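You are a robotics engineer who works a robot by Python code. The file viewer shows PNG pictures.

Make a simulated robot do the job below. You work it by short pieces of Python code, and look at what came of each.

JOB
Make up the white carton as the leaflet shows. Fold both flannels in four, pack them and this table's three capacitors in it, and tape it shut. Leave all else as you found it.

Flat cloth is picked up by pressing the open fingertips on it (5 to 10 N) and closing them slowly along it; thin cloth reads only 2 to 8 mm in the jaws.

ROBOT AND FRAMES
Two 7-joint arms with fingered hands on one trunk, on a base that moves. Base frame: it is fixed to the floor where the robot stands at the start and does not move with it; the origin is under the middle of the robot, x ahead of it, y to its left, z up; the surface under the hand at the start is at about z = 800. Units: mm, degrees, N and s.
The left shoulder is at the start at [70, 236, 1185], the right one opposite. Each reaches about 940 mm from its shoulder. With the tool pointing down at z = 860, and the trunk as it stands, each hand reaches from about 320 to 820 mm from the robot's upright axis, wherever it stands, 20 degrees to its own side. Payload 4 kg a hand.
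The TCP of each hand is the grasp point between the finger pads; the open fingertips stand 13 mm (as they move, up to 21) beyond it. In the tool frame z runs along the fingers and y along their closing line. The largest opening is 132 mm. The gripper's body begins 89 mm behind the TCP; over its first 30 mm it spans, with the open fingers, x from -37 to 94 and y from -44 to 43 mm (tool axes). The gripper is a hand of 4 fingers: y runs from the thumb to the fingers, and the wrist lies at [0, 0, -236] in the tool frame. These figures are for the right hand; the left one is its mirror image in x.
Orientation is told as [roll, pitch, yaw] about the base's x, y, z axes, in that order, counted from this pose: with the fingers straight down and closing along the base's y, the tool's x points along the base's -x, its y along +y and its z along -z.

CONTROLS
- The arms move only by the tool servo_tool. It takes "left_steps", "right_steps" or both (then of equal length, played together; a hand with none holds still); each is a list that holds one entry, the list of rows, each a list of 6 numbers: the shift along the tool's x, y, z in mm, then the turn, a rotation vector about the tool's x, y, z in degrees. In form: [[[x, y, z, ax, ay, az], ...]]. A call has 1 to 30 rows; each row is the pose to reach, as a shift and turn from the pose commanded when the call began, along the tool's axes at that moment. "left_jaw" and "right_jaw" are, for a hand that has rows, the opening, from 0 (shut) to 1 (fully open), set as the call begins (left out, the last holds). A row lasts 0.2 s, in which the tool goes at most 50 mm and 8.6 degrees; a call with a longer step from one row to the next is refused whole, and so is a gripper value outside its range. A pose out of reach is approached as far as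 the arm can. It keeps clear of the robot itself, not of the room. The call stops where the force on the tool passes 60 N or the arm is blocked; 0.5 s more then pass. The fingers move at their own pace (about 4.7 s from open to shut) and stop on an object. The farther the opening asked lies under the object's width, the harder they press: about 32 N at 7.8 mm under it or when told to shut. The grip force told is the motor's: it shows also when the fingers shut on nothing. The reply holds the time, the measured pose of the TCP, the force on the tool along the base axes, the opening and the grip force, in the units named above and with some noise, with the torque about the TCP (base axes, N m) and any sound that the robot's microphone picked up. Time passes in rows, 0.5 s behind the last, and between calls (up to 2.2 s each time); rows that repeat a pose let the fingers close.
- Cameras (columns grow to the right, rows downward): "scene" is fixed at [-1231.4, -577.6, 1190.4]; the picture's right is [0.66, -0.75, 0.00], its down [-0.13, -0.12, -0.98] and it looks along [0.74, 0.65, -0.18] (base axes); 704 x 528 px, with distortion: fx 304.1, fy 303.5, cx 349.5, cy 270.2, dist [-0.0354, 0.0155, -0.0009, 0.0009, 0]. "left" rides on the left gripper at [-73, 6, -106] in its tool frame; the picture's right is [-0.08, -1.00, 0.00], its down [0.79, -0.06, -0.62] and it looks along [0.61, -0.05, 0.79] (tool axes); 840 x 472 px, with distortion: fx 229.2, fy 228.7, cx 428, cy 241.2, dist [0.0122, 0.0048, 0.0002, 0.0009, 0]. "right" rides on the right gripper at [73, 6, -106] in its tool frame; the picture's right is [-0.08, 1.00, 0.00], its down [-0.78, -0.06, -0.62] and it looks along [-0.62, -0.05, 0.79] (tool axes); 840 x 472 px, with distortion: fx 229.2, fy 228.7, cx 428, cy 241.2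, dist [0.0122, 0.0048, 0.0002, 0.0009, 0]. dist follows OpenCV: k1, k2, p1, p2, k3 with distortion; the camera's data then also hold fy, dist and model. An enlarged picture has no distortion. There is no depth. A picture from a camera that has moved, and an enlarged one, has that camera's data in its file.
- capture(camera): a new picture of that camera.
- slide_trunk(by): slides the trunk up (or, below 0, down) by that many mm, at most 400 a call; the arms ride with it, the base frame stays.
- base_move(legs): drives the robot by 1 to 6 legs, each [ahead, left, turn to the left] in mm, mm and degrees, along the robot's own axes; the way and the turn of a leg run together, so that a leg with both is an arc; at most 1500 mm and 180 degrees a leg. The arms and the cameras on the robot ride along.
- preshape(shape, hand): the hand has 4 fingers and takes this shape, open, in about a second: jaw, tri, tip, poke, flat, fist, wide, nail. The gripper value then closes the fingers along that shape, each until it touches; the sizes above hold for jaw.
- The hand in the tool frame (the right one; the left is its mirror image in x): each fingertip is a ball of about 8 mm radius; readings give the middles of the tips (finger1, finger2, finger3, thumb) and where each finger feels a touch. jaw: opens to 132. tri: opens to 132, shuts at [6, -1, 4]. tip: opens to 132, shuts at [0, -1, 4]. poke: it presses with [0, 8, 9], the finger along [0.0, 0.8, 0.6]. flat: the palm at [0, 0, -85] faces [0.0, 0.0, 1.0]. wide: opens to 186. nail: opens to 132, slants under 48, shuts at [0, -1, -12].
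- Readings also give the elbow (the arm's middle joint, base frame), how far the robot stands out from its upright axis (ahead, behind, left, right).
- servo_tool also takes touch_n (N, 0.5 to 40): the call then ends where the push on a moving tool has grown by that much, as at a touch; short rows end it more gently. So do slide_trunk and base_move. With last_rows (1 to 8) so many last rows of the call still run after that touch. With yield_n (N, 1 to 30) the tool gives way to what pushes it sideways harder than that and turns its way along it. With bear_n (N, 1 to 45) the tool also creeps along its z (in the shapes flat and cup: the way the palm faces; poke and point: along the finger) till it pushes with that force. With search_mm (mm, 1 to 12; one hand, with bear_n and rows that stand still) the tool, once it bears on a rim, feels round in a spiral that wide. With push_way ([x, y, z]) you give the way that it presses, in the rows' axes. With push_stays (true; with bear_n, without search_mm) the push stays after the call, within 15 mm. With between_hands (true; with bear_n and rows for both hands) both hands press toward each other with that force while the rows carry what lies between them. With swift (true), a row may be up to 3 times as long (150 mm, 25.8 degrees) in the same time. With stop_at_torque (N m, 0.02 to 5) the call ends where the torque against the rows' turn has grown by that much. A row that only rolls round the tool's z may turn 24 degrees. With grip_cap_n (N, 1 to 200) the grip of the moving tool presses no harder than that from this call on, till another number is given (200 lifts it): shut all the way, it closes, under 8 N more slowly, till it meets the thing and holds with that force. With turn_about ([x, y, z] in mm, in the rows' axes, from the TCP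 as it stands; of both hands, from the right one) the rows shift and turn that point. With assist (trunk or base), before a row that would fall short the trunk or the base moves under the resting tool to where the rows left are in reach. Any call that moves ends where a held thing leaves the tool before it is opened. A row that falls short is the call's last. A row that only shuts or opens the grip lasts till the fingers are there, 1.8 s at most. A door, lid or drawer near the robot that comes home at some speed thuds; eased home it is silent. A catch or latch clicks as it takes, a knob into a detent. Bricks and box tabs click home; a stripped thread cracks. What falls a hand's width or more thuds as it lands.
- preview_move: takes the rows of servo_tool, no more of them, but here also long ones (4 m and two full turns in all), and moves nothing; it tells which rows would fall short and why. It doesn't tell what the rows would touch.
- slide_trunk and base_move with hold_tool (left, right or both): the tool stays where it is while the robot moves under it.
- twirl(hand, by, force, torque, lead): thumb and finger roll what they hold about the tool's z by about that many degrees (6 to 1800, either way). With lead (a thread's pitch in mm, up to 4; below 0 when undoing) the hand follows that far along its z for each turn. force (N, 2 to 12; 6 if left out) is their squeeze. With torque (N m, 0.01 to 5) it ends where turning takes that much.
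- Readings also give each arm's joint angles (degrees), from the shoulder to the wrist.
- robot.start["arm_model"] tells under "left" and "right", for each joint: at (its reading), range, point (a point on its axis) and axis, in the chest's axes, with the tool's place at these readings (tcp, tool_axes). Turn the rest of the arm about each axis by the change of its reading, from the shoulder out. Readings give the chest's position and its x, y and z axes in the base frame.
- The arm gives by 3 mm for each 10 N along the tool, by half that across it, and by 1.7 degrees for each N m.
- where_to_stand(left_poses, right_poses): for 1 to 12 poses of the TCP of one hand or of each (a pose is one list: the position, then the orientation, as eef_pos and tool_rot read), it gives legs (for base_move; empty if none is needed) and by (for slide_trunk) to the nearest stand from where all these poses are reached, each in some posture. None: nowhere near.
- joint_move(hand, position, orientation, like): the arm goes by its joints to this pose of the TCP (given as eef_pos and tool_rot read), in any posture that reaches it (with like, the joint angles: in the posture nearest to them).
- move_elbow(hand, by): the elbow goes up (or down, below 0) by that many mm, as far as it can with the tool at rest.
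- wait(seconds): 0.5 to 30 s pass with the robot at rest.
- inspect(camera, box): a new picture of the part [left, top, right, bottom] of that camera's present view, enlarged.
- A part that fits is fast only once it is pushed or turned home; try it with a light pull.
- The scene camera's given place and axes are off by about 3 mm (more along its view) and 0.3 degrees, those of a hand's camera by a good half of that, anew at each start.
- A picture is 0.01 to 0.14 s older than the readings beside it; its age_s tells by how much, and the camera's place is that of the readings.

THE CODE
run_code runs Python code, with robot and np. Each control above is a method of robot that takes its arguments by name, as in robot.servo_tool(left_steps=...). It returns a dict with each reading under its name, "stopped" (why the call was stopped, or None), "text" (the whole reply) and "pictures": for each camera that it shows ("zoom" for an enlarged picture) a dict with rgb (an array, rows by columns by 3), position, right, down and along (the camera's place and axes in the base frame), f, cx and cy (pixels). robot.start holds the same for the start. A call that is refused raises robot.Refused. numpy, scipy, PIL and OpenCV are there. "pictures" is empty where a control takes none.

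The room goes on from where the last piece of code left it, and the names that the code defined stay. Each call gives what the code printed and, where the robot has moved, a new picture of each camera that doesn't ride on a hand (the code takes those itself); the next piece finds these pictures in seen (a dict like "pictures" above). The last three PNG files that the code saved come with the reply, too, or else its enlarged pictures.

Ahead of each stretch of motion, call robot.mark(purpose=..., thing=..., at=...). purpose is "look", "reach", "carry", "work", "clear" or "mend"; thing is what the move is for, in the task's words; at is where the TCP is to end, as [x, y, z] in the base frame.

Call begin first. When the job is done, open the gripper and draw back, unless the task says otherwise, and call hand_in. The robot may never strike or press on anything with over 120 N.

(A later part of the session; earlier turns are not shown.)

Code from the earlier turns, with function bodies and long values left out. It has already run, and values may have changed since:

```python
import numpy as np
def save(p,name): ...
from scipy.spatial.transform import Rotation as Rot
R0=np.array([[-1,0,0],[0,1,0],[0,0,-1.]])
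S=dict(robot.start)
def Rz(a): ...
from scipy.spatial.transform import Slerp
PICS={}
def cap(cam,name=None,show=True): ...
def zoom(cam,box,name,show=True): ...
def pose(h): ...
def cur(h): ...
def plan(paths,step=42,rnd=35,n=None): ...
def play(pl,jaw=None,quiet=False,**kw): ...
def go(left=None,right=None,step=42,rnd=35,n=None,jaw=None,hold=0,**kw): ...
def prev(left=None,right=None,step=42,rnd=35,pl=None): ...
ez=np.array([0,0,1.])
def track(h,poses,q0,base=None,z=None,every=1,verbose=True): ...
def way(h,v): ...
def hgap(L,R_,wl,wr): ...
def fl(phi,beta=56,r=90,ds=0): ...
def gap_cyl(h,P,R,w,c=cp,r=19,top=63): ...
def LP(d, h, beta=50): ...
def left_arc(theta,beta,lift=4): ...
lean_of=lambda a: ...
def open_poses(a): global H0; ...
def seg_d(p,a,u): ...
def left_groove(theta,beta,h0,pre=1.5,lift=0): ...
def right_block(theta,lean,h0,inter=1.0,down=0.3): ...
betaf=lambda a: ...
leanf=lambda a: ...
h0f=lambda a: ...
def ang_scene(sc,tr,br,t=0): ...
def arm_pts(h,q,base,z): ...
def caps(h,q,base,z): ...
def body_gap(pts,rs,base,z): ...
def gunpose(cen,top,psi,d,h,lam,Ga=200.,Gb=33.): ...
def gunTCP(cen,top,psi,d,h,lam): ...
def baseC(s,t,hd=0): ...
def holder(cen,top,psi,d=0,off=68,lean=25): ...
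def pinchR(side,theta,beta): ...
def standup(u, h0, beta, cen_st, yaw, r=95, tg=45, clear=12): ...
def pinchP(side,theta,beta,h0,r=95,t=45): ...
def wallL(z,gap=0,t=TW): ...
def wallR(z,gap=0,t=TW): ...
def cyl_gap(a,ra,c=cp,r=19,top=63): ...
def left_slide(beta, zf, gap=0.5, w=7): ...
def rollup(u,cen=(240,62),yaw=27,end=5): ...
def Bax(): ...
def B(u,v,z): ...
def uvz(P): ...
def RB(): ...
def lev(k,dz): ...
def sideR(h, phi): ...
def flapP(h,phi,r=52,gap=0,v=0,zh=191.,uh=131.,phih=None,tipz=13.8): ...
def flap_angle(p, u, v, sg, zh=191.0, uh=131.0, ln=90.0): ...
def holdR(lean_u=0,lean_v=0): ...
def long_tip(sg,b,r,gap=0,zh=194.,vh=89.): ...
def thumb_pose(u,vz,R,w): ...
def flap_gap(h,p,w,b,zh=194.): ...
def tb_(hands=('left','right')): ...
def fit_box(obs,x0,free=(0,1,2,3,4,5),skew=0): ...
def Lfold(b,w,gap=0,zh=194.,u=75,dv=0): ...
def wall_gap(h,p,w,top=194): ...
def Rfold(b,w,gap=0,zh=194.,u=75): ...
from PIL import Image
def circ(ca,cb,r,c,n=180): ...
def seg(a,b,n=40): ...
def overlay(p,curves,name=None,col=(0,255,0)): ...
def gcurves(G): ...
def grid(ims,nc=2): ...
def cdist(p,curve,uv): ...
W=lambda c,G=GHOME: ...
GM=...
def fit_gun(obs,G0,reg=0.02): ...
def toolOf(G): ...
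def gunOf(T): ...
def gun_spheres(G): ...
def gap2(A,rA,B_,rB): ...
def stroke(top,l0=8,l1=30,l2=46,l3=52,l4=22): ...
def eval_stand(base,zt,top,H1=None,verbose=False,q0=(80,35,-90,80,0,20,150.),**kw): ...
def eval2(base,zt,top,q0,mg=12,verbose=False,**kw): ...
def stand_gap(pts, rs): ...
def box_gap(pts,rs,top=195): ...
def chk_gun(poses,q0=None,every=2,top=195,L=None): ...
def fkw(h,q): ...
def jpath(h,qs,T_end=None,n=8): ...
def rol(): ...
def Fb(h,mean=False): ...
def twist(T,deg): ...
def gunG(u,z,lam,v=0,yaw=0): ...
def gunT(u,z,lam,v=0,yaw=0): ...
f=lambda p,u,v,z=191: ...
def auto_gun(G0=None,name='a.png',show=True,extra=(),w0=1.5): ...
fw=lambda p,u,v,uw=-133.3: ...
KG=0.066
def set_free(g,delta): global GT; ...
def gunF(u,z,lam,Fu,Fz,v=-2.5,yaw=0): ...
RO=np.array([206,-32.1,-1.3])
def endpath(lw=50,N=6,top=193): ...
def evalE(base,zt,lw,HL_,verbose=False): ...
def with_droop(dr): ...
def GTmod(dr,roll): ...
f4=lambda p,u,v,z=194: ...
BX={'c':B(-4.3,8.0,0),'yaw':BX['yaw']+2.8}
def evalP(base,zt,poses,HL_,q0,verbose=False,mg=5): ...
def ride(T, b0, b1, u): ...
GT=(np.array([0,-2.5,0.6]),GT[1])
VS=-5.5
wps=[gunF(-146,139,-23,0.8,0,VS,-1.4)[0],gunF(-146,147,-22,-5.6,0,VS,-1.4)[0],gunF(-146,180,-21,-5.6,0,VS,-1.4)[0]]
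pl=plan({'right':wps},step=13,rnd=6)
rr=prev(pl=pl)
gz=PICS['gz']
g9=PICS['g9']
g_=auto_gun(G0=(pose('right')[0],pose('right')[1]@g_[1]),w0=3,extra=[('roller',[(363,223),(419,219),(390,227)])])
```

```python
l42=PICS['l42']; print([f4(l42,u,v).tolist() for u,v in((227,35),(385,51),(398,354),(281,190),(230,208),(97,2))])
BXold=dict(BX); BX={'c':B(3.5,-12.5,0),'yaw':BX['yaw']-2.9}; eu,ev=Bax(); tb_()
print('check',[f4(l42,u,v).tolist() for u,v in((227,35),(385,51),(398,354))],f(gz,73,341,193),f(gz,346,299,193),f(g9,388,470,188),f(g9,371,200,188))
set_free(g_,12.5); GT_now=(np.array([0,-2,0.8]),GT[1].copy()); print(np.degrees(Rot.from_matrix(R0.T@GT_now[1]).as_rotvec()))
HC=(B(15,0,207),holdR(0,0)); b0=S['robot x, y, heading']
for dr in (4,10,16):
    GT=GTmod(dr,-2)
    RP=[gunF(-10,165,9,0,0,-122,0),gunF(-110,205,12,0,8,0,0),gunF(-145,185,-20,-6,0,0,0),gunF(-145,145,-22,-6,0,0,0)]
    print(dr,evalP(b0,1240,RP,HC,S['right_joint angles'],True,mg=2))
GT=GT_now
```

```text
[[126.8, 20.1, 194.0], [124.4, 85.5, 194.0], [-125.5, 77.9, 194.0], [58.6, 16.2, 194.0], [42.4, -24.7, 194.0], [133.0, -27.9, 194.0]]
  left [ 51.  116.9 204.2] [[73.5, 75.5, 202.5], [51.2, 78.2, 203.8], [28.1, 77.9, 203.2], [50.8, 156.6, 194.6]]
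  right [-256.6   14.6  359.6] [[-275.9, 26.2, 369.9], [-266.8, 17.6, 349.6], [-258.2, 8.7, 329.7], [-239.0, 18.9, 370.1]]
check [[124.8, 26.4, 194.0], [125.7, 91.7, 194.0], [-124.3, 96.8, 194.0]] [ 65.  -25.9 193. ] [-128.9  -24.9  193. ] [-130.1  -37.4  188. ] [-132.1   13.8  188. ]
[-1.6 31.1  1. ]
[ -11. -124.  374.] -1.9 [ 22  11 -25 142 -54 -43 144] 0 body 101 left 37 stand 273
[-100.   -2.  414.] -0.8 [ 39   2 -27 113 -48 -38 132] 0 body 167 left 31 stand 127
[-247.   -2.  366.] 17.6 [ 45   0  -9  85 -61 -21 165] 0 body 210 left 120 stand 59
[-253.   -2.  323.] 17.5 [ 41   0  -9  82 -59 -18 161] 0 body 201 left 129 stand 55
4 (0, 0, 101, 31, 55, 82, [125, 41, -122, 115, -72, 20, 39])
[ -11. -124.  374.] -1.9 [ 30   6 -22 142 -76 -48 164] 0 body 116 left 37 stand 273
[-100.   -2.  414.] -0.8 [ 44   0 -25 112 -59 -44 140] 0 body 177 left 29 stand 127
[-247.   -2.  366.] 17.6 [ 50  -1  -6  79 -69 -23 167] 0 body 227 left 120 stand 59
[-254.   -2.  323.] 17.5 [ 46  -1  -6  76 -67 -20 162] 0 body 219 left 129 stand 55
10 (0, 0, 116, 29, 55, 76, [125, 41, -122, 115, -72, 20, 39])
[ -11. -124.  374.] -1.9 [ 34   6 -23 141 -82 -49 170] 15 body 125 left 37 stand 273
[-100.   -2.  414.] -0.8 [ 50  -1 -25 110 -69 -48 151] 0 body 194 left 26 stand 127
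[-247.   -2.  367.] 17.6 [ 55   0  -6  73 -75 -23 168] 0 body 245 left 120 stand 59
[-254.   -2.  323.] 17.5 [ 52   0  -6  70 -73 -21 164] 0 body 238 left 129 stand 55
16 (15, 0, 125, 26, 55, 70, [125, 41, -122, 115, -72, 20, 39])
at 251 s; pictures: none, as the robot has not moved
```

```python
GT=GTmod(5,-2); Tb=gunT(-55,168,9,-123,0); GT=GTmod(31,-2)
G=gunOf(Tb); print('roller if still tipped',uvz(G[0]+G[1]@RO))
off=-137-uvz(G[0]+G[1]@RO)[1]; Ta=(Tb[0]+ev*off-ez*16,Tb[1]); G=gunOf(Ta); print(uvz(G[0]+G[1]@RO),uvz(Ta[0]))
w1=gunT(-172,185,-18,22,0); 
Rm=Slerp([0,1],Rot.from_matrix([w1[1],Ta[1]]))(0.6).as_matrix(); w2=(B(-195,-125,190)-Rm@(GT[0]+GT[1]@RO),Rm)
P,R=pose('left'); HC=(B(15,0,208),holdR(0,0))
pl=plan({'right':[w1,w2,Ta],'left':[(P+ez*1,R),(P+ez*14-ev*8,R),(B(17,8,221),holdR(0,0)),HC]},step=40); print(len(pl['right']))
chk_gun(pl['right'],every=2,L=HC); rr=prev(pl=pl); print([round(hgap(a,b,58,20)) for a,b in zip(pl['left'],pl['right'])])
```

```text
roller if still tipped [-53.3 -32.8 189.2]
[ -53.3 -137.   173.2] [ -56.4 -229.4  360.8]
14
0 [ 830. -191. 1159.] [ 72   5 -26  53 -74  -9 169] 0 roller [-112.   32.  210.] stand 51 box 0 cap 291 left 99 body 285 low 195
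2 [ 837. -196. 1166.] [ 76   5 -30  53 -74 -12 162] 0 roller [-154.   25.  191.] stand 35 box 10 cap 302 left 135 body 287 low 178
4 [ 786. -230. 1174.] [ 66  14 -26  77 -75 -15 164] 0 roller [-179.  -24.  183.] stand 68 box 34 cap 251 left 151 body 281 low 171
6 [ 718. -271. 1181.] [ 55  23 -18  99 -75 -14 165] 0 roller [-188.  -81.  185.] stand 121 box 42 cap 203 left 160 body 273 low 172
8 [ 645. -288. 1182.] [ 41  29  -8 117 -73 -11 165] 0 roller [-176. -126.  187.] stand 180 box 35 cap 176 left 160 body 259 low 173
10 [ 581. -244. 1171.] [ 28  28  -4 135 -69 -16 164] 0 roller [-116. -131.  179.] stand 233 box 10 cap 198 left 111 body 207 low 128
12 [ 524. -204. 1161.] [ 18  11   8 141 -81 -14 153] 30 roller [ -64. -136.  174.] stand 277 box 16 cap 224 left 78 body 139 low 69
13 [ 513. -197. 1159.] [ 15   9   9 141 -81 -12 150] 41 roller [ -53. -137.  173.] stand 286 box 17 cap 229 left 74 body 128 low 62
right hand would fall short: row 13, 14 (row 13: joint 4, 5 at its end (1 is at the shoulder); short by 21.0 mm and 2.0 degrees; the last pose is in reach with the trunk moved by 100.0 mm; with assist the robot looks for a place from which the rows are in reach)
left fingertips at the last pose, as now bent (base frame): [[596.0, -1.0, 991.0], [612.0, -17.0, 992.0], [626.0, -36.0, 991.0], [672.0, 33.0, 995.0]]
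right fingertips at the last pose, as now bent (base frame): [[519.0, -199.0, 1183.0], [524.0, -205.0, 1161.0], [529.0, -211.0, 1138.0], [503.0, -178.0, 1156.0]]
[246, 245, 241, 240, 245, 251, 260, 271, 263, 237, 212, 191, 183, 181]
at 251 s; pictures: scene
```

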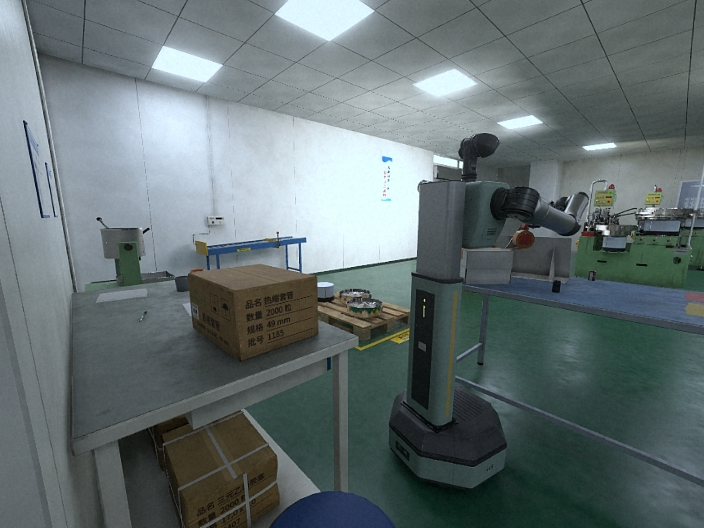

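```python
def straighten_plan(u0,lam,dr0):
    global GT
    GT=GTmod(4,-2); Tb=gunT(u0,168,lam,-122,0)
    GT=GTmod(dr0,-2); R_=gunT(u0,168,lam,-122,0)[1]
    GT=GTmod(31,-2); Ta=(B(u0,-135,171)-R_@(GT[0]+GT[1]@RO),R_)
    w1=gunT(-172,185,-18,22,0)
    Rm=Slerp([0,1],Rot.from_matrix([w1[1],Ta[1]]))(0.7).as_matrix(); w2=(B(-190,-135,185)-Rm@(GT[0]+GT[1]@RO),Rm)
    return w1,w2,Ta,Tb
for u0,lam,dr0 in((-95,-5,31),(-95,-5,20),(-90,-12,31)):
    w1,w2,Ta,Tb=straighten_plan(u0,lam,dr0); print(u0,lam,dr0); rr=prev(right=[w1,w2,Ta,Tb],rnd=10)
    pl=plan({'right':[w1,w2,Ta,Tb]},rnd=10); w,Q=track('right',pl['right'],S['right_joint angles'],verbose=False); print(round(w,1),Q[-6].round(),Q[-1].round())
```

```text
-95 -5 31
right hand would fall short: row 8, 9, 10, 11, 12 (row 8: joint 5, 7 at its end (1 is at the shoulder); short by 23.0 mm and 1.0 degrees; another posture of the arm reaches the last pose; with assist the robot looks for a place from which the rows are in reach)
right fingertips at the last pose, as now bent (base frame): [[661.0, -205.0, 1190.0], [663.0, -206.0, 1167.0], [665.0, -208.0, 1144.0], [642.0, -179.0, 1170.0]]
47.7 [ 51.  22. -18. 112. -81. -16. 169.] [ 28.   8.  -6. 122. -68. -26. 154.]
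-95 -5 20
right hand would fall short: row 9, 10, 11 (row 9: joint 5, 7 at its end (1 is at the shoulder); short by 9.0 mm and 0.0 degrees; another posture of the arm reaches the last pose; with assist the robot looks for a place from which the rows are in reach)
right fingertips at the last pose, as now bent (base frame): [[661.0, -205.0, 1190.0], [663.0, -206.0, 1167.0], [665.0, -208.0, 1144.0], [642.0, -179.0, 1170.0]]
21.9 [ 49.  25. -11. 108. -81. -12. 169.] [ 28.   9.  -7. 122. -67. -25. 155.]
-90 -12 31
right hand would fall short: row 8, 9, 10, 11, 12 (row 8: joint 5, 7 at its end (1 is at the shoulder); short by 16.0 mm and 0.0 degrees; another posture of the arm reaches the last pose; with assist the robot looks for a place from which the rows are in reach)
right fingertips at the last pose, as now bent (base frame): [[675.0, -221.0, 1181.0], [675.0, -221.0, 1157.0], [675.0, -220.0, 1134.0], [654.0, -194.0, 1165.0]]
47.7 [ 52.  22. -18. 105. -81. -11. 169.] [ 29.   7.  -4. 118. -70. -24. 158.]
at 251 s; pictures: scene
```

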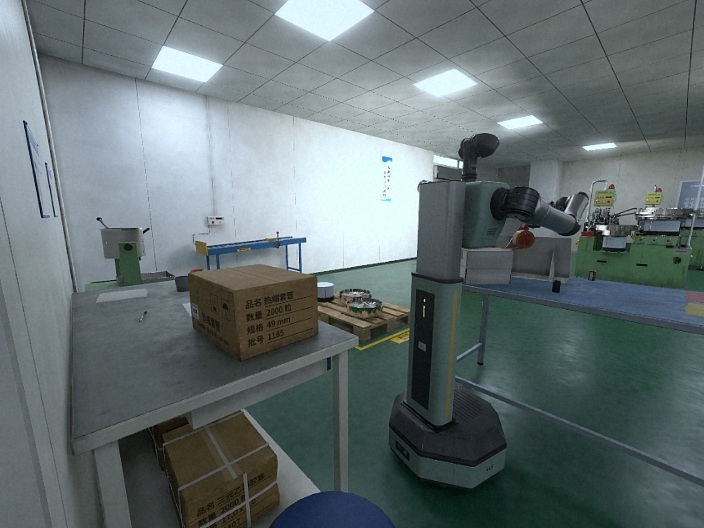

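```python
w1,w2,Ta,Tb=straighten_plan(-92,-5,8)
P,R=pose('left')
pl=plan({'right':[w1,w2,Ta],'left':[(P+ez*12-ev*4,R),(B(2,8,221),holdR(0,0)),(B(0,0,208.5),holdR(0,0))]},step=40,rnd=25); HC=pl['left'][-1]
chk_gun(pl['right'],every=2,L=HC); rr=prev(pl=pl); prev(right=[w1,w2,Ta,Tb],rnd=10); print([uvz(p[0]).round().tolist() for p in pl['left']])
```

```text
0 [ 830. -191. 1159.] [ 72   5 -26  53 -74  -9 169] 0 roller [-112.   32.  210.] stand 51 box 0 cap 291 left 85 body 285 low 195
2 [ 837. -195. 1166.] [ 76   5 -30  53 -74 -11 162] 0 roller [-151.   25.  192.] stand 35 box 8 cap 304 left 119 body 287 low 179
4 [ 796. -230. 1170.] [ 68  13 -26  73 -75 -14 164] 0 roller [-176.  -18.  183.] stand 63 box 32 cap 256 left 134 body 283 low 171
6 [ 735. -275. 1172.] [ 56  21 -18  92 -76 -13 167] 0 roller [-183.  -74.  183.] stand 112 box 37 cap 208 left 141 body 276 low 169
8 [ 672. -317. 1173.] [ 44  28  -8 107 -75  -8 167] 0 roller [-186. -128.  184.] stand 164 box 46 cap 168 left 159 body 270 low 169
10 [ 609. -279. 1162.] [ 30  28  -2 126 -71 -11 169] 0 roller [-127. -135.  176.] stand 215 box 14 cap 184 left 113 body 232 low 134
12 [ 577. -254. 1155.] [ 23  26   0 134 -69 -13 168] 0 roller [ -92. -135.  171.] stand 239 box 15 cap 189 left 88 body 202 low 109
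every row is in reach
left fingertips at the last pose, as now bent (base frame): [[605.0, -12.0, 991.0], [622.0, -29.0, 992.0], [636.0, -47.0, 991.0], [681.0, 21.0, 995.0]]
right fingertips at the last pose, as now bent (base frame): [[587.0, -259.0, 1177.0], [588.0, -262.0, 1153.0], [588.0, -264.0, 1130.0], [566.0, -235.0, 1156.0]]
every row is in reach
right fingertips at the last pose, as now bent (base frame): [[659.0, -202.0, 1190.0], [661.0, -204.0, 1167.0], [663.0, -205.0, 1144.0], [640.0, -177.0, 1170.0]]
[[51.0, 115.0, 208.0], [49.0, 109.0, 214.0], [44.0, 98.0, 216.0], [39.0, 87.0, 217.0], [34.0, 76.0, 218.0], [28.0, 65.0, 218.0], [23.0, 54.0, 219.0], [18.0, 42.0, 219.0], [13.0, 31.0, 220.0], [8.0, 20.0, 219.0], [3.0, 9.0, 217.0], [1.0, 2.0, 212.0], [0.0, 0.0, 208.0]]
at 251 s; pictures: scene
```

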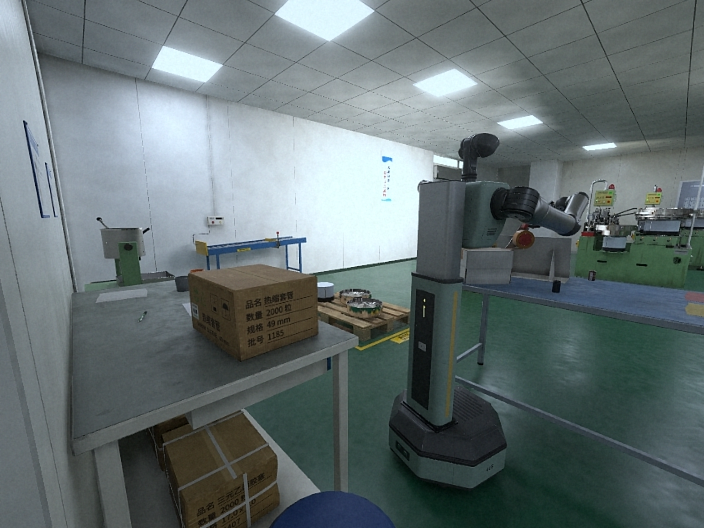

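```python
plr=plan({'right':[w1,w2,Ta]},step=38,rnd=25); n=len(plr['right']); P,R=pose('left')
pll=plan({'left':[(P+ez*17-ev*4,R),(B(2,8,224),holdR(0,0)),(B(0,0,210),holdR(0,0))]},n=n-5,rnd=20)
pl={'right':plr['right'],'left':[(P,R)]*5+pll['left']}
robot.mark(purpose='mend',thing='straighten the tape gun in the fingers',at=[float(x) for x in Ta[0]])
r=play(pl); r=play({'left':[cur('left')]*4},bear_n=19,push_way=way('left',-ez),push_stays=True); tb_(); print(rol(),Fb('right'),Fb('left'))
cap('left','l43'); g_=auto_gun(w0=3); save(PICS['gh'],'r.png')
```

```text
t 254.2 stopped=None base=[112.7, -43.1, -19.7] chestz=1239.6
 R P[575.5, -253.3, 1155.2] rpy[-33.2, 80.2, -174.7] F[0.1, 0.2, -3.0] M[-0.15, 0.27, -0.06] w18.4 g32.0 q[23, 29, -2, 135, -65, -13, 169]
 L P[649.8, -4.8, 1006.3] rpy[-0.3, -0.4, 129.8] F[-1.9, 4.2, 15.6] M[-0.21, 0.38, -0.1] w59.2 g0.1 q[124, 40, -122, 112, -73, 20, 38]
  >> left_touch: [[-23.2, 36.8, 13.9], [0.0, 39.0, 14.4], [23.7, 37.1, 13.4], [0.0, -45.0, 14.1]] | right_touch: [[23.2, 6.3, 4.9], [0.0, 9.2, 4.1], [-23.2, 11.5, 5.6], [0.4, -13.7, 2.7]] | left joints allow a turn about the tool's z of: [210.0, -130.0] | right joints allow a turn about the tool's z of: [0.0, -340.0]
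t 255.1 stopped=None base=[112.7, -43.2, -19.7] chestz=1239.5
 L P[649.0, -5.5, 1006.2] rpy[-0.1, -0.3, 129.7] F[-1.7, 4.2, 19.7] M[-0.29, 0.47, -0.12] w59.2 g0.1 q[124, 40, -122, 112, -73, 20, 38]
  >> left_mean force: [-1.7, 4.17, 18.97] | left_touch: [[-23.0, 38.0, 13.5], [0.8, 38.5, 13.8], [22.3, 37.8, 14.7], [-0.7, -43.7, 14.0]] | right_mean force: [-0.04, 0.05, -3.02] | right_touch: [[22.8, 6.8, 3.8], [0.8, 9.0, 3.8], [-23.0, 11.1, 4.8], [-0.4, -12.9, 3.0]] | left joints allow a turn about the tool's z of: [210.0, -130.0]
  left [  1.8  -2.2 207.7] [[24.9, -39.3, 202.8], [2.1, -39.6, 203.0], [-20.8, -40.0, 202.7], [1.3, 36.7, 205.2]]
  right [-140.5 -218.2  356.5] [[-155.9, -211.2, 377.0], [-154.4, -214.6, 354.3], [-153.9, -216.7, 331.4], [-121.2, -214.3, 357.5]]
(array([ -91.5, -135.7,  170.6]), -4.5) (array([ 0.3, -0.2, -3.1]), array([ 0.3,  0.1, -0.1])) (array([ 4.3,  1.4, 19.7]), array([ 0.6,  0.1, -0.1]))
gun in tool [-0.7 -1.3 -0.1] [-2.5 24.5  3.9] rms 0.23 | roller [-102.4 -159.1  159.5] lam -1.3 axis off (u,z) deg [  0.2 -16.2]
at 255 s; pictures: scene, l43.png, a.png, r.png
```

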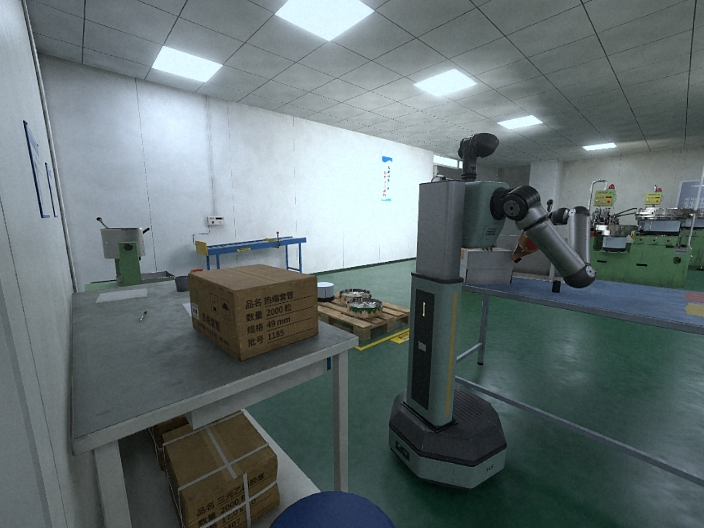

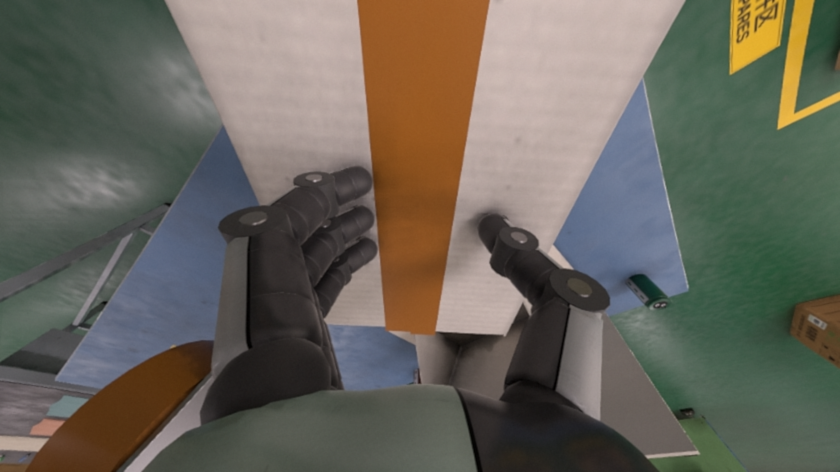

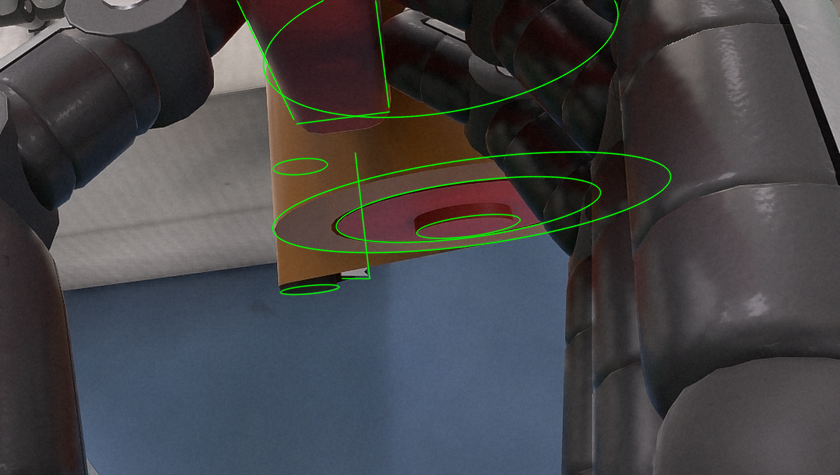

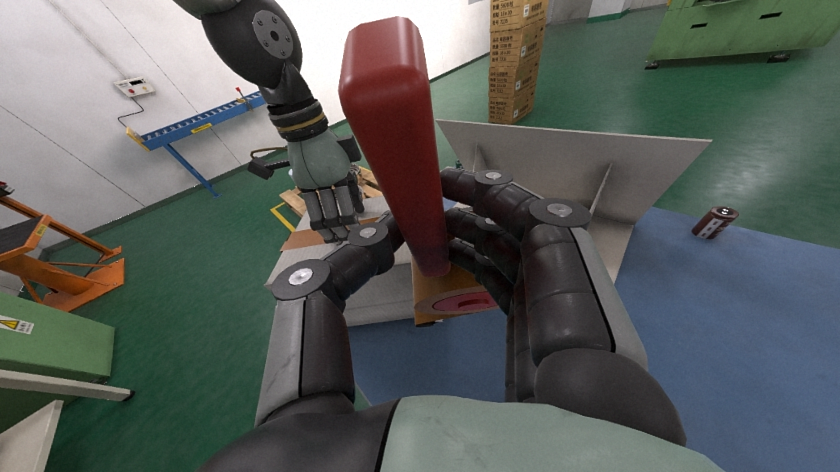

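```python
Tb2=(Tb[0]+eu*10+ev*4,Tb[1]); pl=plan({'right':[Tb2]},step=22); rr=prev(pl=pl)
if 'every row' in rr['text']:
    r=play(pl); print(Fb('right'),Fb('left'))
    GT=GTmod(6,-2); g_=auto_gun(w0=3); save(PICS['gh'],'r.png'); cap('left','l44')
```

```text
every row is in reach
right fingertips at the last pose, as now bent (base frame): [[660.0, -194.0, 1190.0], [658.0, -194.0, 1167.0], [657.0, -194.0, 1144.0], [637.0, -169.0, 1170.0]]
t 256.8 stopped=None base=[112.7, -43.2, -19.7] chestz=1239.5
 R P[644.9, -185.8, 1168.2] rpy[-47.0, 83.2, 171.5] F[-1.5, -1.8, -3.0] M[-0.4, 0.37, -0.05] w18.8 g31.6 q[30, 17, -15, 125, -58, -25, 158]
  >> left_touch: [[-23.1, 38.8, 14.0], [-0.1, 38.3, 13.6], [23.1, 40.0, 14.4], [-1.1, -46.4, 14.0]] | right_touch: [[22.3, 8.8, 5.1], [-0.5, 8.9, 4.1], [-23.7, 8.4, 3.9], [0.2, -13.0, 3.2]] | right joints allow a turn about the tool's z of: [20.0, -340.0]
(array([-0.4, -2.3, -3. ]), array([ 0.5, -0.1, -0.1])) (array([ 4.2,  2.5, 18.3]), array([ 0.3,  0. , -0.1]))
gun in tool [-2.1 -1.  -3.6] [-1.7  0.9  0.6] rms 1.49 | roller [ -83.7 -137.   165.5] lam -4.5 axis off (u,z) deg [-0.1  3.6]
at 257 s; pictures: scene, a.png, r.png, l44.png
```

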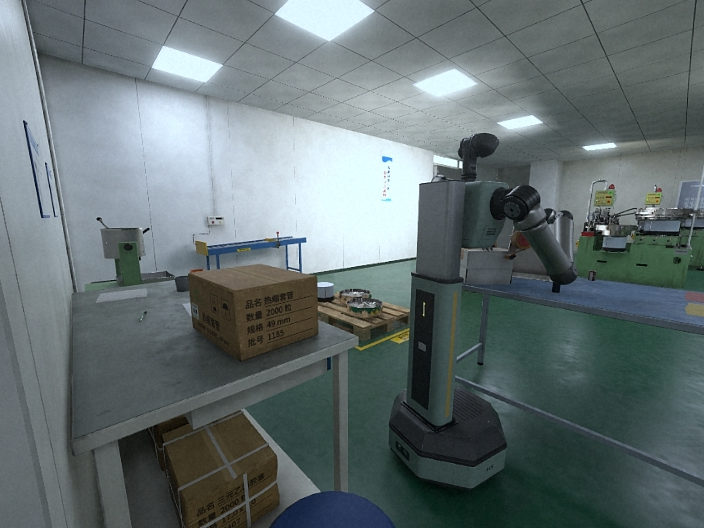

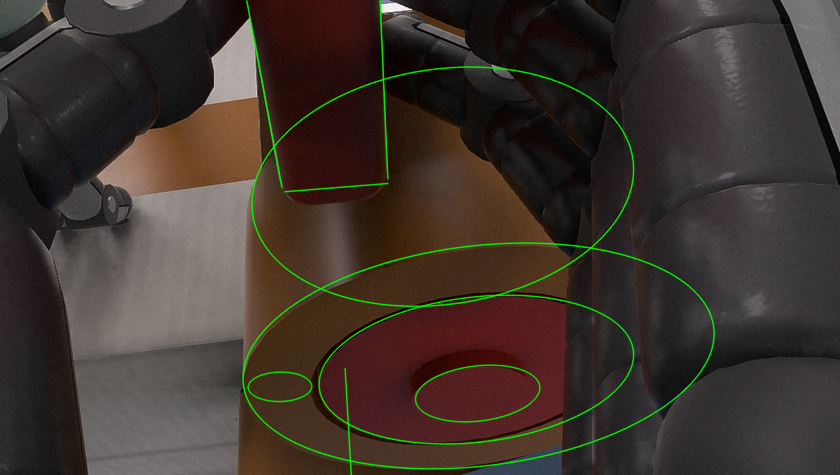

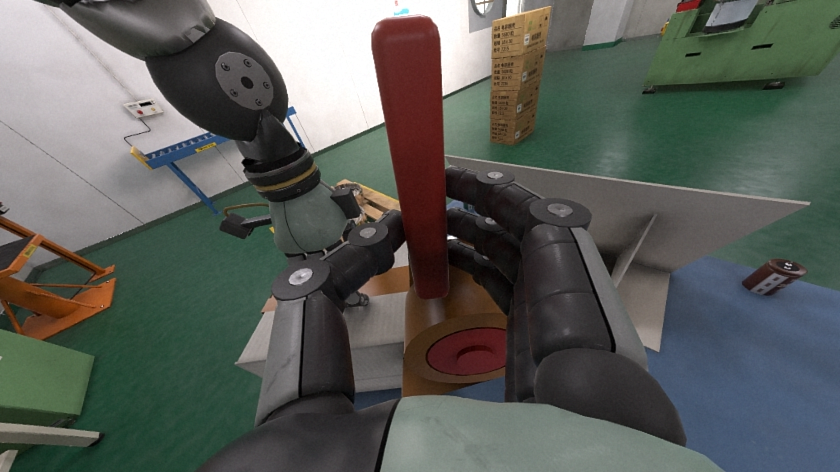

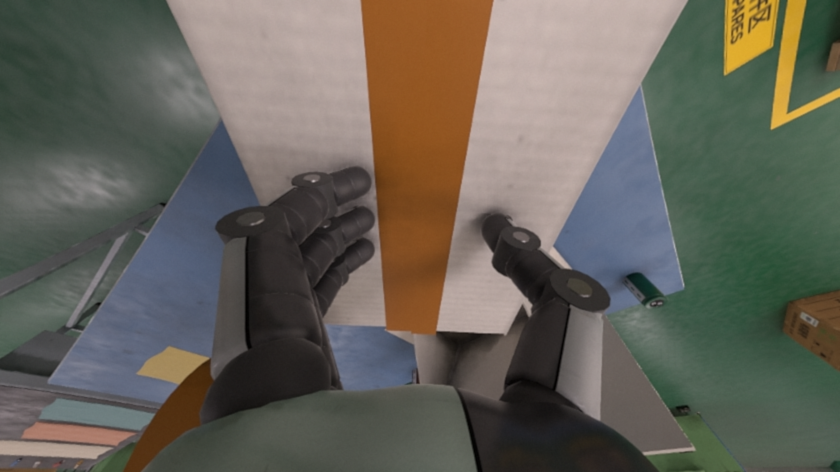

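```python
GT=(np.array([0,-1.5,0]),GTmod(3,-1.7)[1])
wps=[gunT(-110,170,-6,-142,0),gunT(-185,175,-10,-120,0),gunT(-178,160,-20,-40,0),gunT(-163,145,-24,0,-1.4)]
pl=plan({'right':wps},step=40,rnd=25); chk_gun(pl['right'],every=2); rr=prev(pl=pl)
if 'every row' in rr['text']:
    robot.mark(purpose='mend',thing='finish the tape on the other end wall',at=[float(x) for x in wps[-1][0]])
    r=play(pl); print(rol(),Fb('right'),Fb('left'))
    g_=auto_gun(w0=3); save(PICS['gh'],'r.png')
```

```text
0 [ 647. -198. 1169.] [ 29  18 -13 124 -58 -22 158] 0 roller [ -91. -129.  169.] stand 206 box 3 cap 214 left 81 body 185 low 109
2 [ 680. -247. 1170.] [ 33  19 -10 114 -59 -15 156] 0 roller [-142. -133.  172.] stand 175 box 11 cap 182 left 122 body 210 low 123
4 [ 743. -270. 1163.] [ 39  17 -12  99 -58 -11 153] 0 roller [-183. -100.  171.] stand 118 box 38 cap 184 left 149 body 229 low 146
6 [ 803. -242. 1138.] [ 44  10 -16  85 -53 -10 150] 0 roller [-175.  -36.  158.] stand 67 box 32 cap 200 left 140 body 227 low 145
8 [ 828. -220. 1118.] [ 44   7 -18  79 -49 -11 149] 0 roller [-163.   -0.  145.] stand 44 box 20 cap 183 left 133 body 221 low 132
every row is in reach
right fingertips at the last pose, as now bent (base frame): [[846.0, -234.0, 1133.0], [838.0, -228.0, 1112.0], [831.0, -221.0, 1091.0], [819.0, -205.0, 1126.0]]
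t 259.7 stopped=None base=[112.7, -43.2, -19.7] chestz=1239.6
 R P[827.6, -220.9, 1118.2] rpy[-81.8, 65.3, 135.8] F[0.1, -0.1, -3.2] M[-0.19, 0.13, 0.02] w17.6 g32.2 q[43, 7, -18, 81, -50, -12, 149]
  >> left_touch: [[-24.2, 38.7, 13.3], [-1.3, 38.8, 14.0], [22.8, 37.4, 14.8], [-1.2, -45.7, 14.0]] | right_touch: [[23.6, 7.8, 5.0], [0.3, 8.8, 3.6], [-23.2, 9.7, 4.8], [0.0, -13.1, 2.9]] | right joints allow a turn about the tool's z of: [40.0, -360.0]
(array([-163.6,   -0.3,  145.2]), -24.0) (array([-0.1,  0. , -3.2]), array([ 0.2, -0.1,  0. ])) (array([ 3.3,  1.5, 19.9]), array([ 0.8,  0.3, -0.2]))
gun in tool [-2.6 -1.2 -2.7] [-3.   5.5  1. ] rms 1.35 | roller [-164.5    5.1  142.1] lam -23.4 axis off (u,z) deg [ 1.4 -2.8]
at 260 s; pictures: scene, a.png, r.png
```

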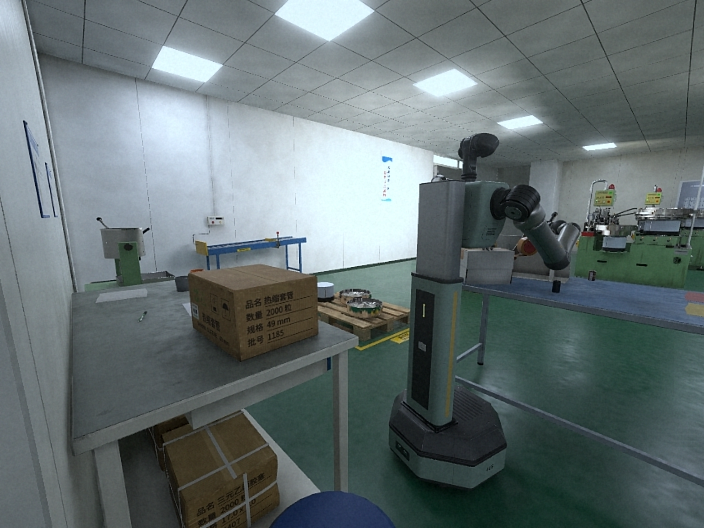

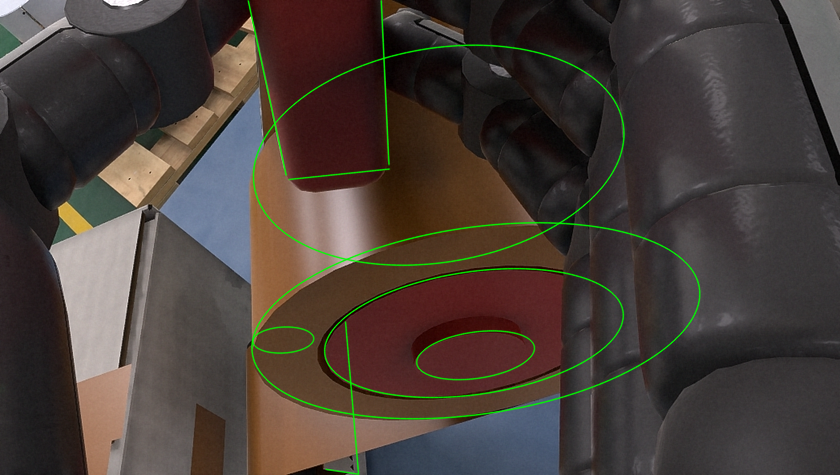

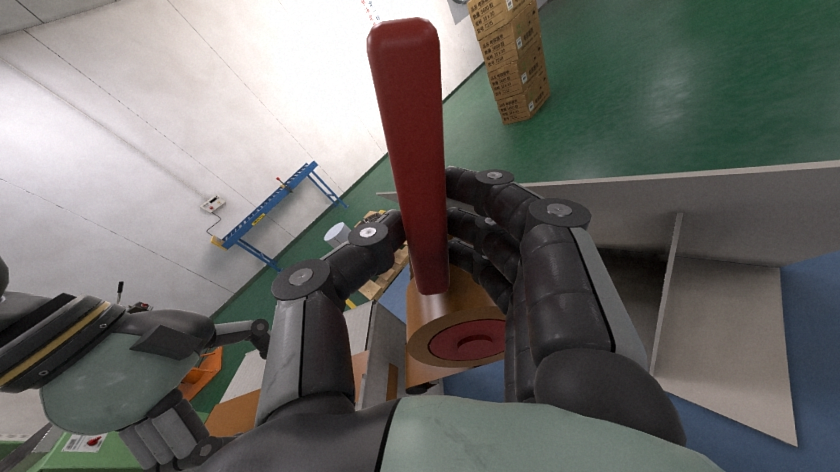

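```python
g_=auto_gun(G0=(pose('right')[0],pose('right')[1]@g_[1]),w0=0.05,show=False)
G=(pose('right')[0]+pose('right')[1]@g_[0],pose('right')[1]@g_[1])
zoom('right',[340,290,520,400],'g9',show=False); Image.fromarray(grid([overlay(PICS['g9'],gcurves(G)),overlay(PICS['gh'],gcurves(G)+[W(seg((-88,-10,13),(-88,10,13)),G)])],1)).save('a.png')
```

```text
gun in tool [-1.  -1.1 -4. ] [-3.2  5.8  1.1] rms 1.2 | roller [-165.4    4.6  143.6] lam -23.4 axis off (u,z) deg [ 1.3 -3.1]
at 260 s; pictures: a.png
```

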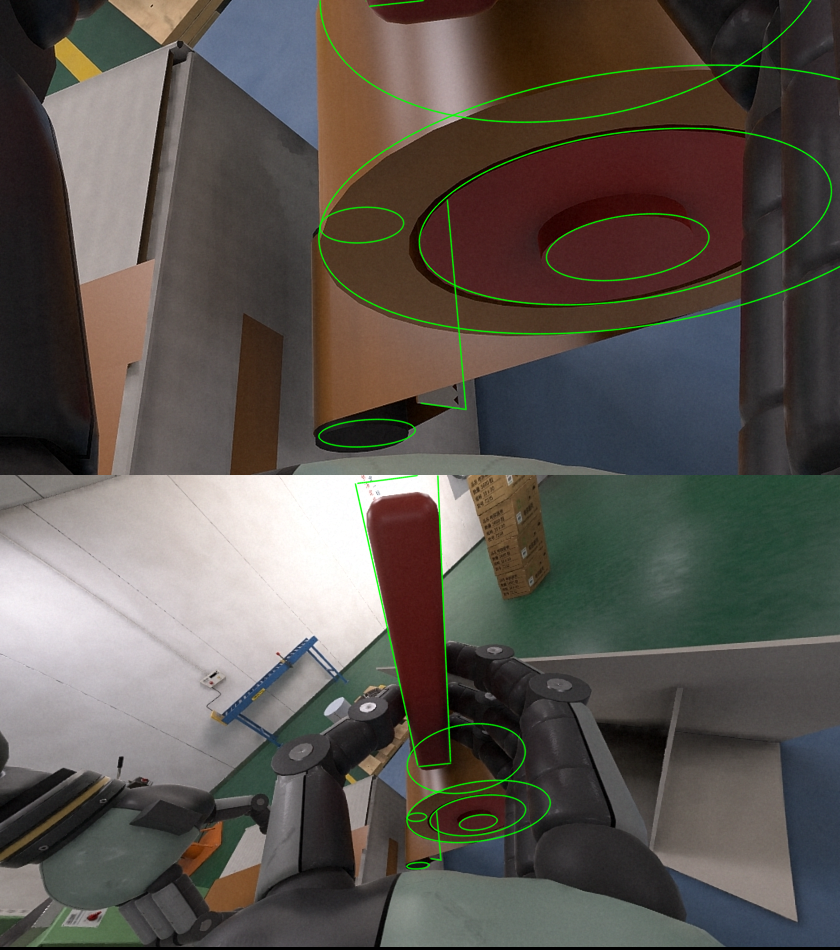

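```python
g9=PICS['g9']; gh=PICS['gh']; GM['he']=seg((-89,-8,12.5),(-89,8,12.5))
obs=[(g9,'roll',[(319,235),(340,285),(420,322),(520,334),(640,325),(730,303),(345,180),(440,120),(560,82),(680,69)]),
     (g9,'red',[(418,243),(470,287),(580,303),(700,280),(480,176),(600,136),(700,129)]),
     (g9,'hub',[(540,255),(615,280),(693,236),(615,214)]),
     (g9,'roller',[(315,437),(409,433),(362,452),(362,420)]),(g9,'blade',[(459,405),(457,386)]),
     (gh,'he',[(403,33)]),(gh,'hl',[(440,60),(444,160),(448,270)]),(gh,'hr',[(371,70),(390,165),(412,275)])]
G2,res=fit_gun(obs,G,reg=0.01); print(res.round(1)); P,R=pose('right'); g_=(R.T@(G2[0]-P),R.T@G2[1]); print(g_[0],np.degrees(Rot.from_matrix(R0.T@g_[1]).as_rotvec()),'roller',uvz(G2[0]+G2[1]@RO),np.degrees([G2[1][:,2]@eu,G2[1][:,2]@ez]))
Image.fromarray(grid([overlay(g9,gcurves(G2)),overlay(gh,gcurves(G2))],1)).save('a.png')
print('wall top',f(g9,186,50,188),f(g9,152,290,188),f(g9,133,470,188),'bottom',f(g9,477,385,0),f(g9,481,450,0),'tape far edge',f(g9,154,260,193),f(g9,82,285,193),'seam',f(g9,139,362,193))
print([fw(g9,u,v,-131).tolist() for u,v in((245,314),(282,337))])
```

```text
[-0.  -0.  -0.1  0.2  0.4  0.3  0.9  0.6  0.5  0.  -0.6 -1.5 -0.1  0.  -0.6 -0.1  0.4 -0.4  0.6 -0.2  0.2  0.   0.   0.9  0.3 -0.1 -0.   0.2 -0.9
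 -0.9 -0.2  0.3  1.1  1.9]
[-7.3 -1.8 -0.1] [-3.9  5.2  0.7] roller [-160.8    6.1  138.7] [ 0.4 -3. ]
wall top [-128.4   80.6  188. ] [-128.1    7.2  188. ] [-129.9  -33.1  188. ] bottom [-132.1   35.1    0. ] [-131.2   13.3    0. ] tape far edge [-131.9   12.1  193. ] [-108.1   11.9  193. ] seam [-131.7  -12.2  193. ]
[[-131.0, 12.5, 151.3], [-131.0, 12.2, 132.5]]
at 260 s; pictures: a.png
```

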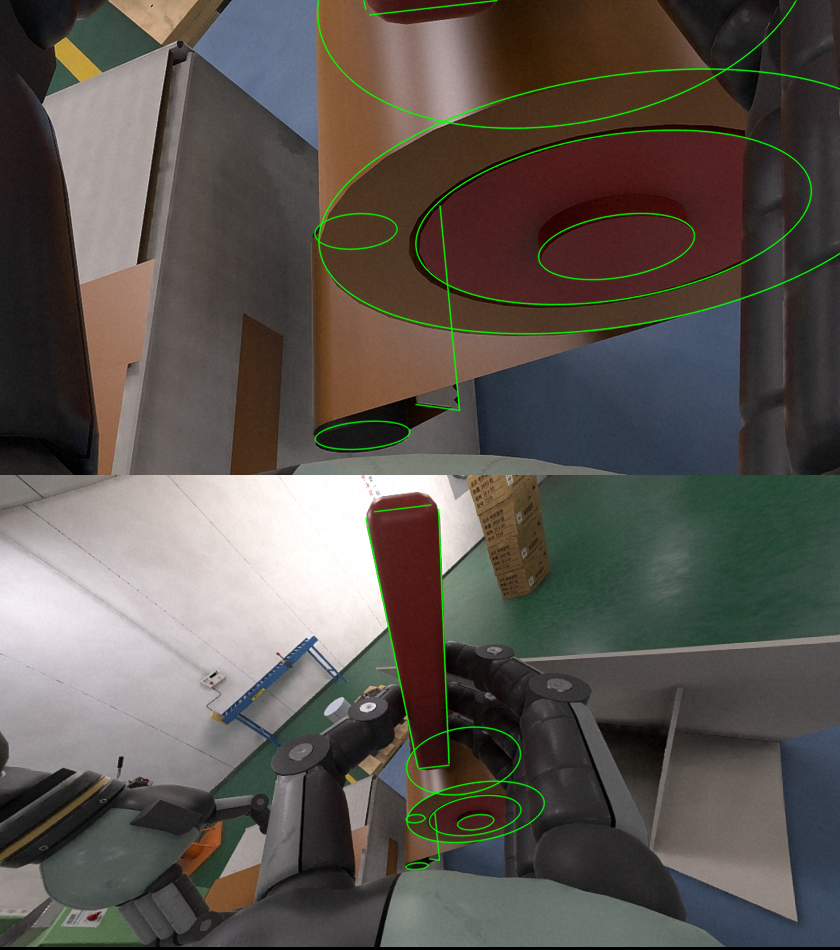

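```python
set_free(g_,0.3); VS=-12.5
def gunF(u,z,lam,Fu,Fz,v=0,yaw=0):
    G=gunG(u,z,lam,v,yaw); c=G[1][:,2]; pv=np.array([GT[0][0],0,0.])   # pivot = where the fingers hold the handle
    tau=(np.cross(G[1]@(RO-pv),Fu*eu+Fz*ez)+np.cross(G[1]@(np.array([87,15,0.])-pv),-4.4*ez))@c/1000
    d=tau/KG; R2=G[1]@Rz(-d); return toolOf((G[0]+G[1]@pv-R2@pv,R2)),d
wps=[gunF(-143,141,-27,0.5,0,VS,0.8)[0],gunF(-142.5,146,-26,-4,0,VS,0.8)[0],gunF(-142.5,158,-26,-5.8,0,VS,0.8)[0]]
pl=plan({'right':wps},step=15,rnd=6); print(len(pl['right'])); chk_gun(pl['right'],every=4); rr=prev(pl=pl)
if 'every row' in rr['text']:
    r=play(pl); print(rol(),Fb('right'),Fb('left'))
    zoom('right',[340,290,520,400],'g9'); cap('right','r43')
```

```text
10
0 [ 826. -220. 1117.] [ 44   7 -17  80 -50 -12 150] 0 roller [-156.    3.  140.] stand 41 box 13 cap 185 left 130 body 221 low 126
4 [ 816. -218. 1118.] [ 45   6 -16  80 -55 -14 160] 0 roller [-123.  -13.  159.] stand 62 box -19 cap 191 left 92 body 223 low 145
8 [ 815. -216. 1131.] [ 46   5 -13  80 -59 -15 169] 0 roller [-97. -13. 198.] stand 81 box -14 cap 198 left 59 body 225 low 165
9 [ 815. -216. 1133.] [ 46   4 -11  79 -60 -16 169] 0 roller [-95. -13. 203.] stand 82 box -9 cap 198 left 57 body 223 low 165
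every row is in reach
right fingertips at the last pose, as now bent (base frame): [[836.0, -232.0, 1139.0], [824.0, -221.0, 1122.0], [813.0, -211.0, 1105.0], [809.0, -203.0, 1145.0]]
t 262.2 stopped=None base=[112.7, -43.2, -19.7] chestz=1239.4
 R P[815.3, -219.6, 1133.5] rpy[-80.5, 47.7, 138.4] F[3.3, -4.4, -3.7] M[-1.01, -0.58, -0.03] w18.8 g31.8 q[45, 1, -8, 80, -62, -19, 166]
  >> left_touch: [[-23.5, 38.9, 14.6], [-1.6, 39.8, 14.0], [23.1, 38.4, 14.0], [-1.1, -43.5, 13.6]] | right_touch: [[20.0, 3.5, 2.8], [-1.1, 9.9, 4.8], [-24.2, 17.9, 7.2], [3.5, -13.8, 3.3]] | right joints allow a turn about the tool's z of: [20.0, -360.0] | heard: rip
(array([-102.3,  -14.1,  197.9]), -41.5) (array([-5.5, -0.3, -3.7]), array([ 0.2, -1.1, -0. ])) (array([ 4.7,  0.5, 20.2]), array([ 0.7,  0.2, -0.1]))
at 262 s; pictures: scene, g9.png, r43.png
```

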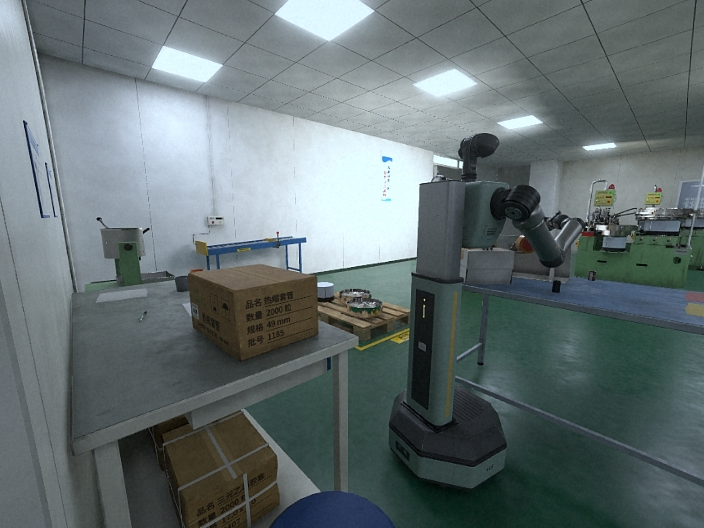

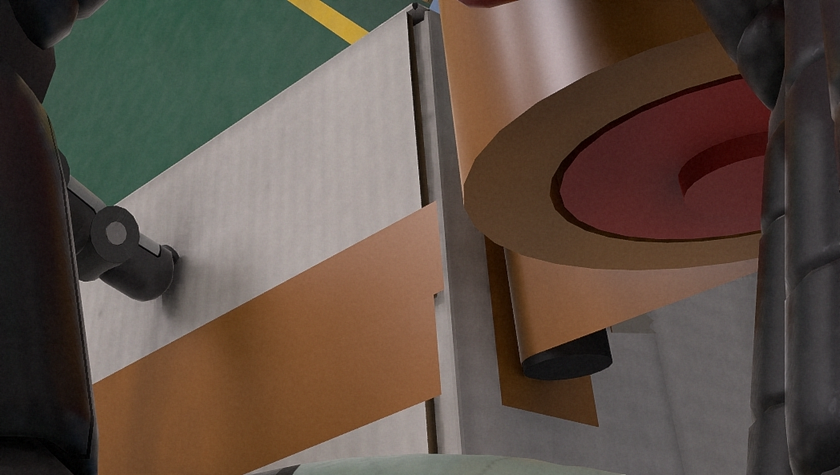

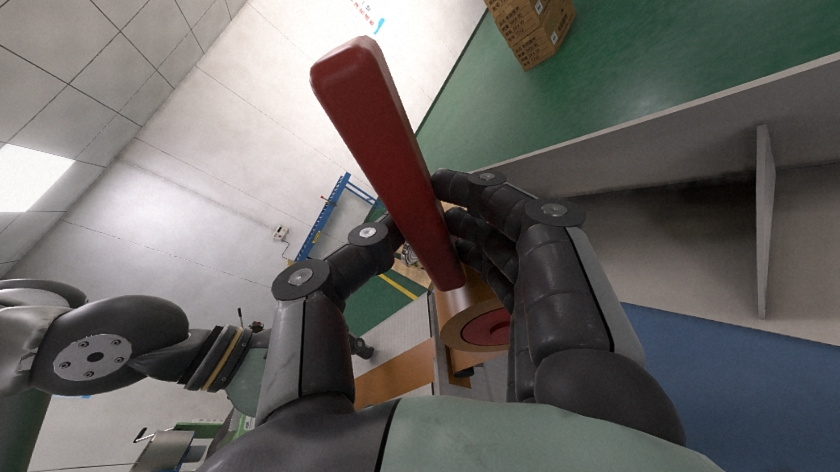

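```python
T=cur('right'); wps=[(T[0]+ez*25-ev*5,T[1])]; rr=prev(right=wps)
if 'every row' in rr['text']:
    r=go(right=wps,n=5); print(rol(),Fb('right'),Fb('left'))
    zoom('right',[340,290,520,400],'g9')
```

```text
every row is in reach
right fingertips at the last pose, as now bent (base frame): [[829.0, -234.0, 1168.0], [821.0, -225.0, 1147.0], [813.0, -217.0, 1126.0], [805.0, -207.0, 1170.0]]
t 263.7 stopped=None base=[112.7, -43.2, -19.7] chestz=1239.4
 R P[811.5, -222.7, 1157.9] rpy[-80.6, 47.7, 138.2] F[3.4, -3.9, -3.9] M[-0.94, -0.58, -0.07] w18.0 g32.0 q[46, -1, -4, 81, -66, -22, 167]
  >> left_touch: [[-23.5, 39.2, 14.0], [-0.3, 37.8, 13.4], [22.6, 38.2, 13.8], [0.4, -45.2, 13.1]] | right_touch: [[21.5, 4.5, 4.2], [-0.7, 10.1, 5.3], [-24.1, 15.7, 6.6], [1.9, -14.5, 2.7]] | right joints allow a turn about the tool's z of: [10.0, -360.0] | heard: rip
(array([-102.2,  -18.5,  222.3]), -41.5) (array([-5.2,  0.1, -3.9]), array([ 0.2, -1.1, -0.1])) (array([ 4. , -0.1, 18. ]), array([ 0.6,  0.2, -0.1]))
at 264 s; pictures: scene, g9.png
```

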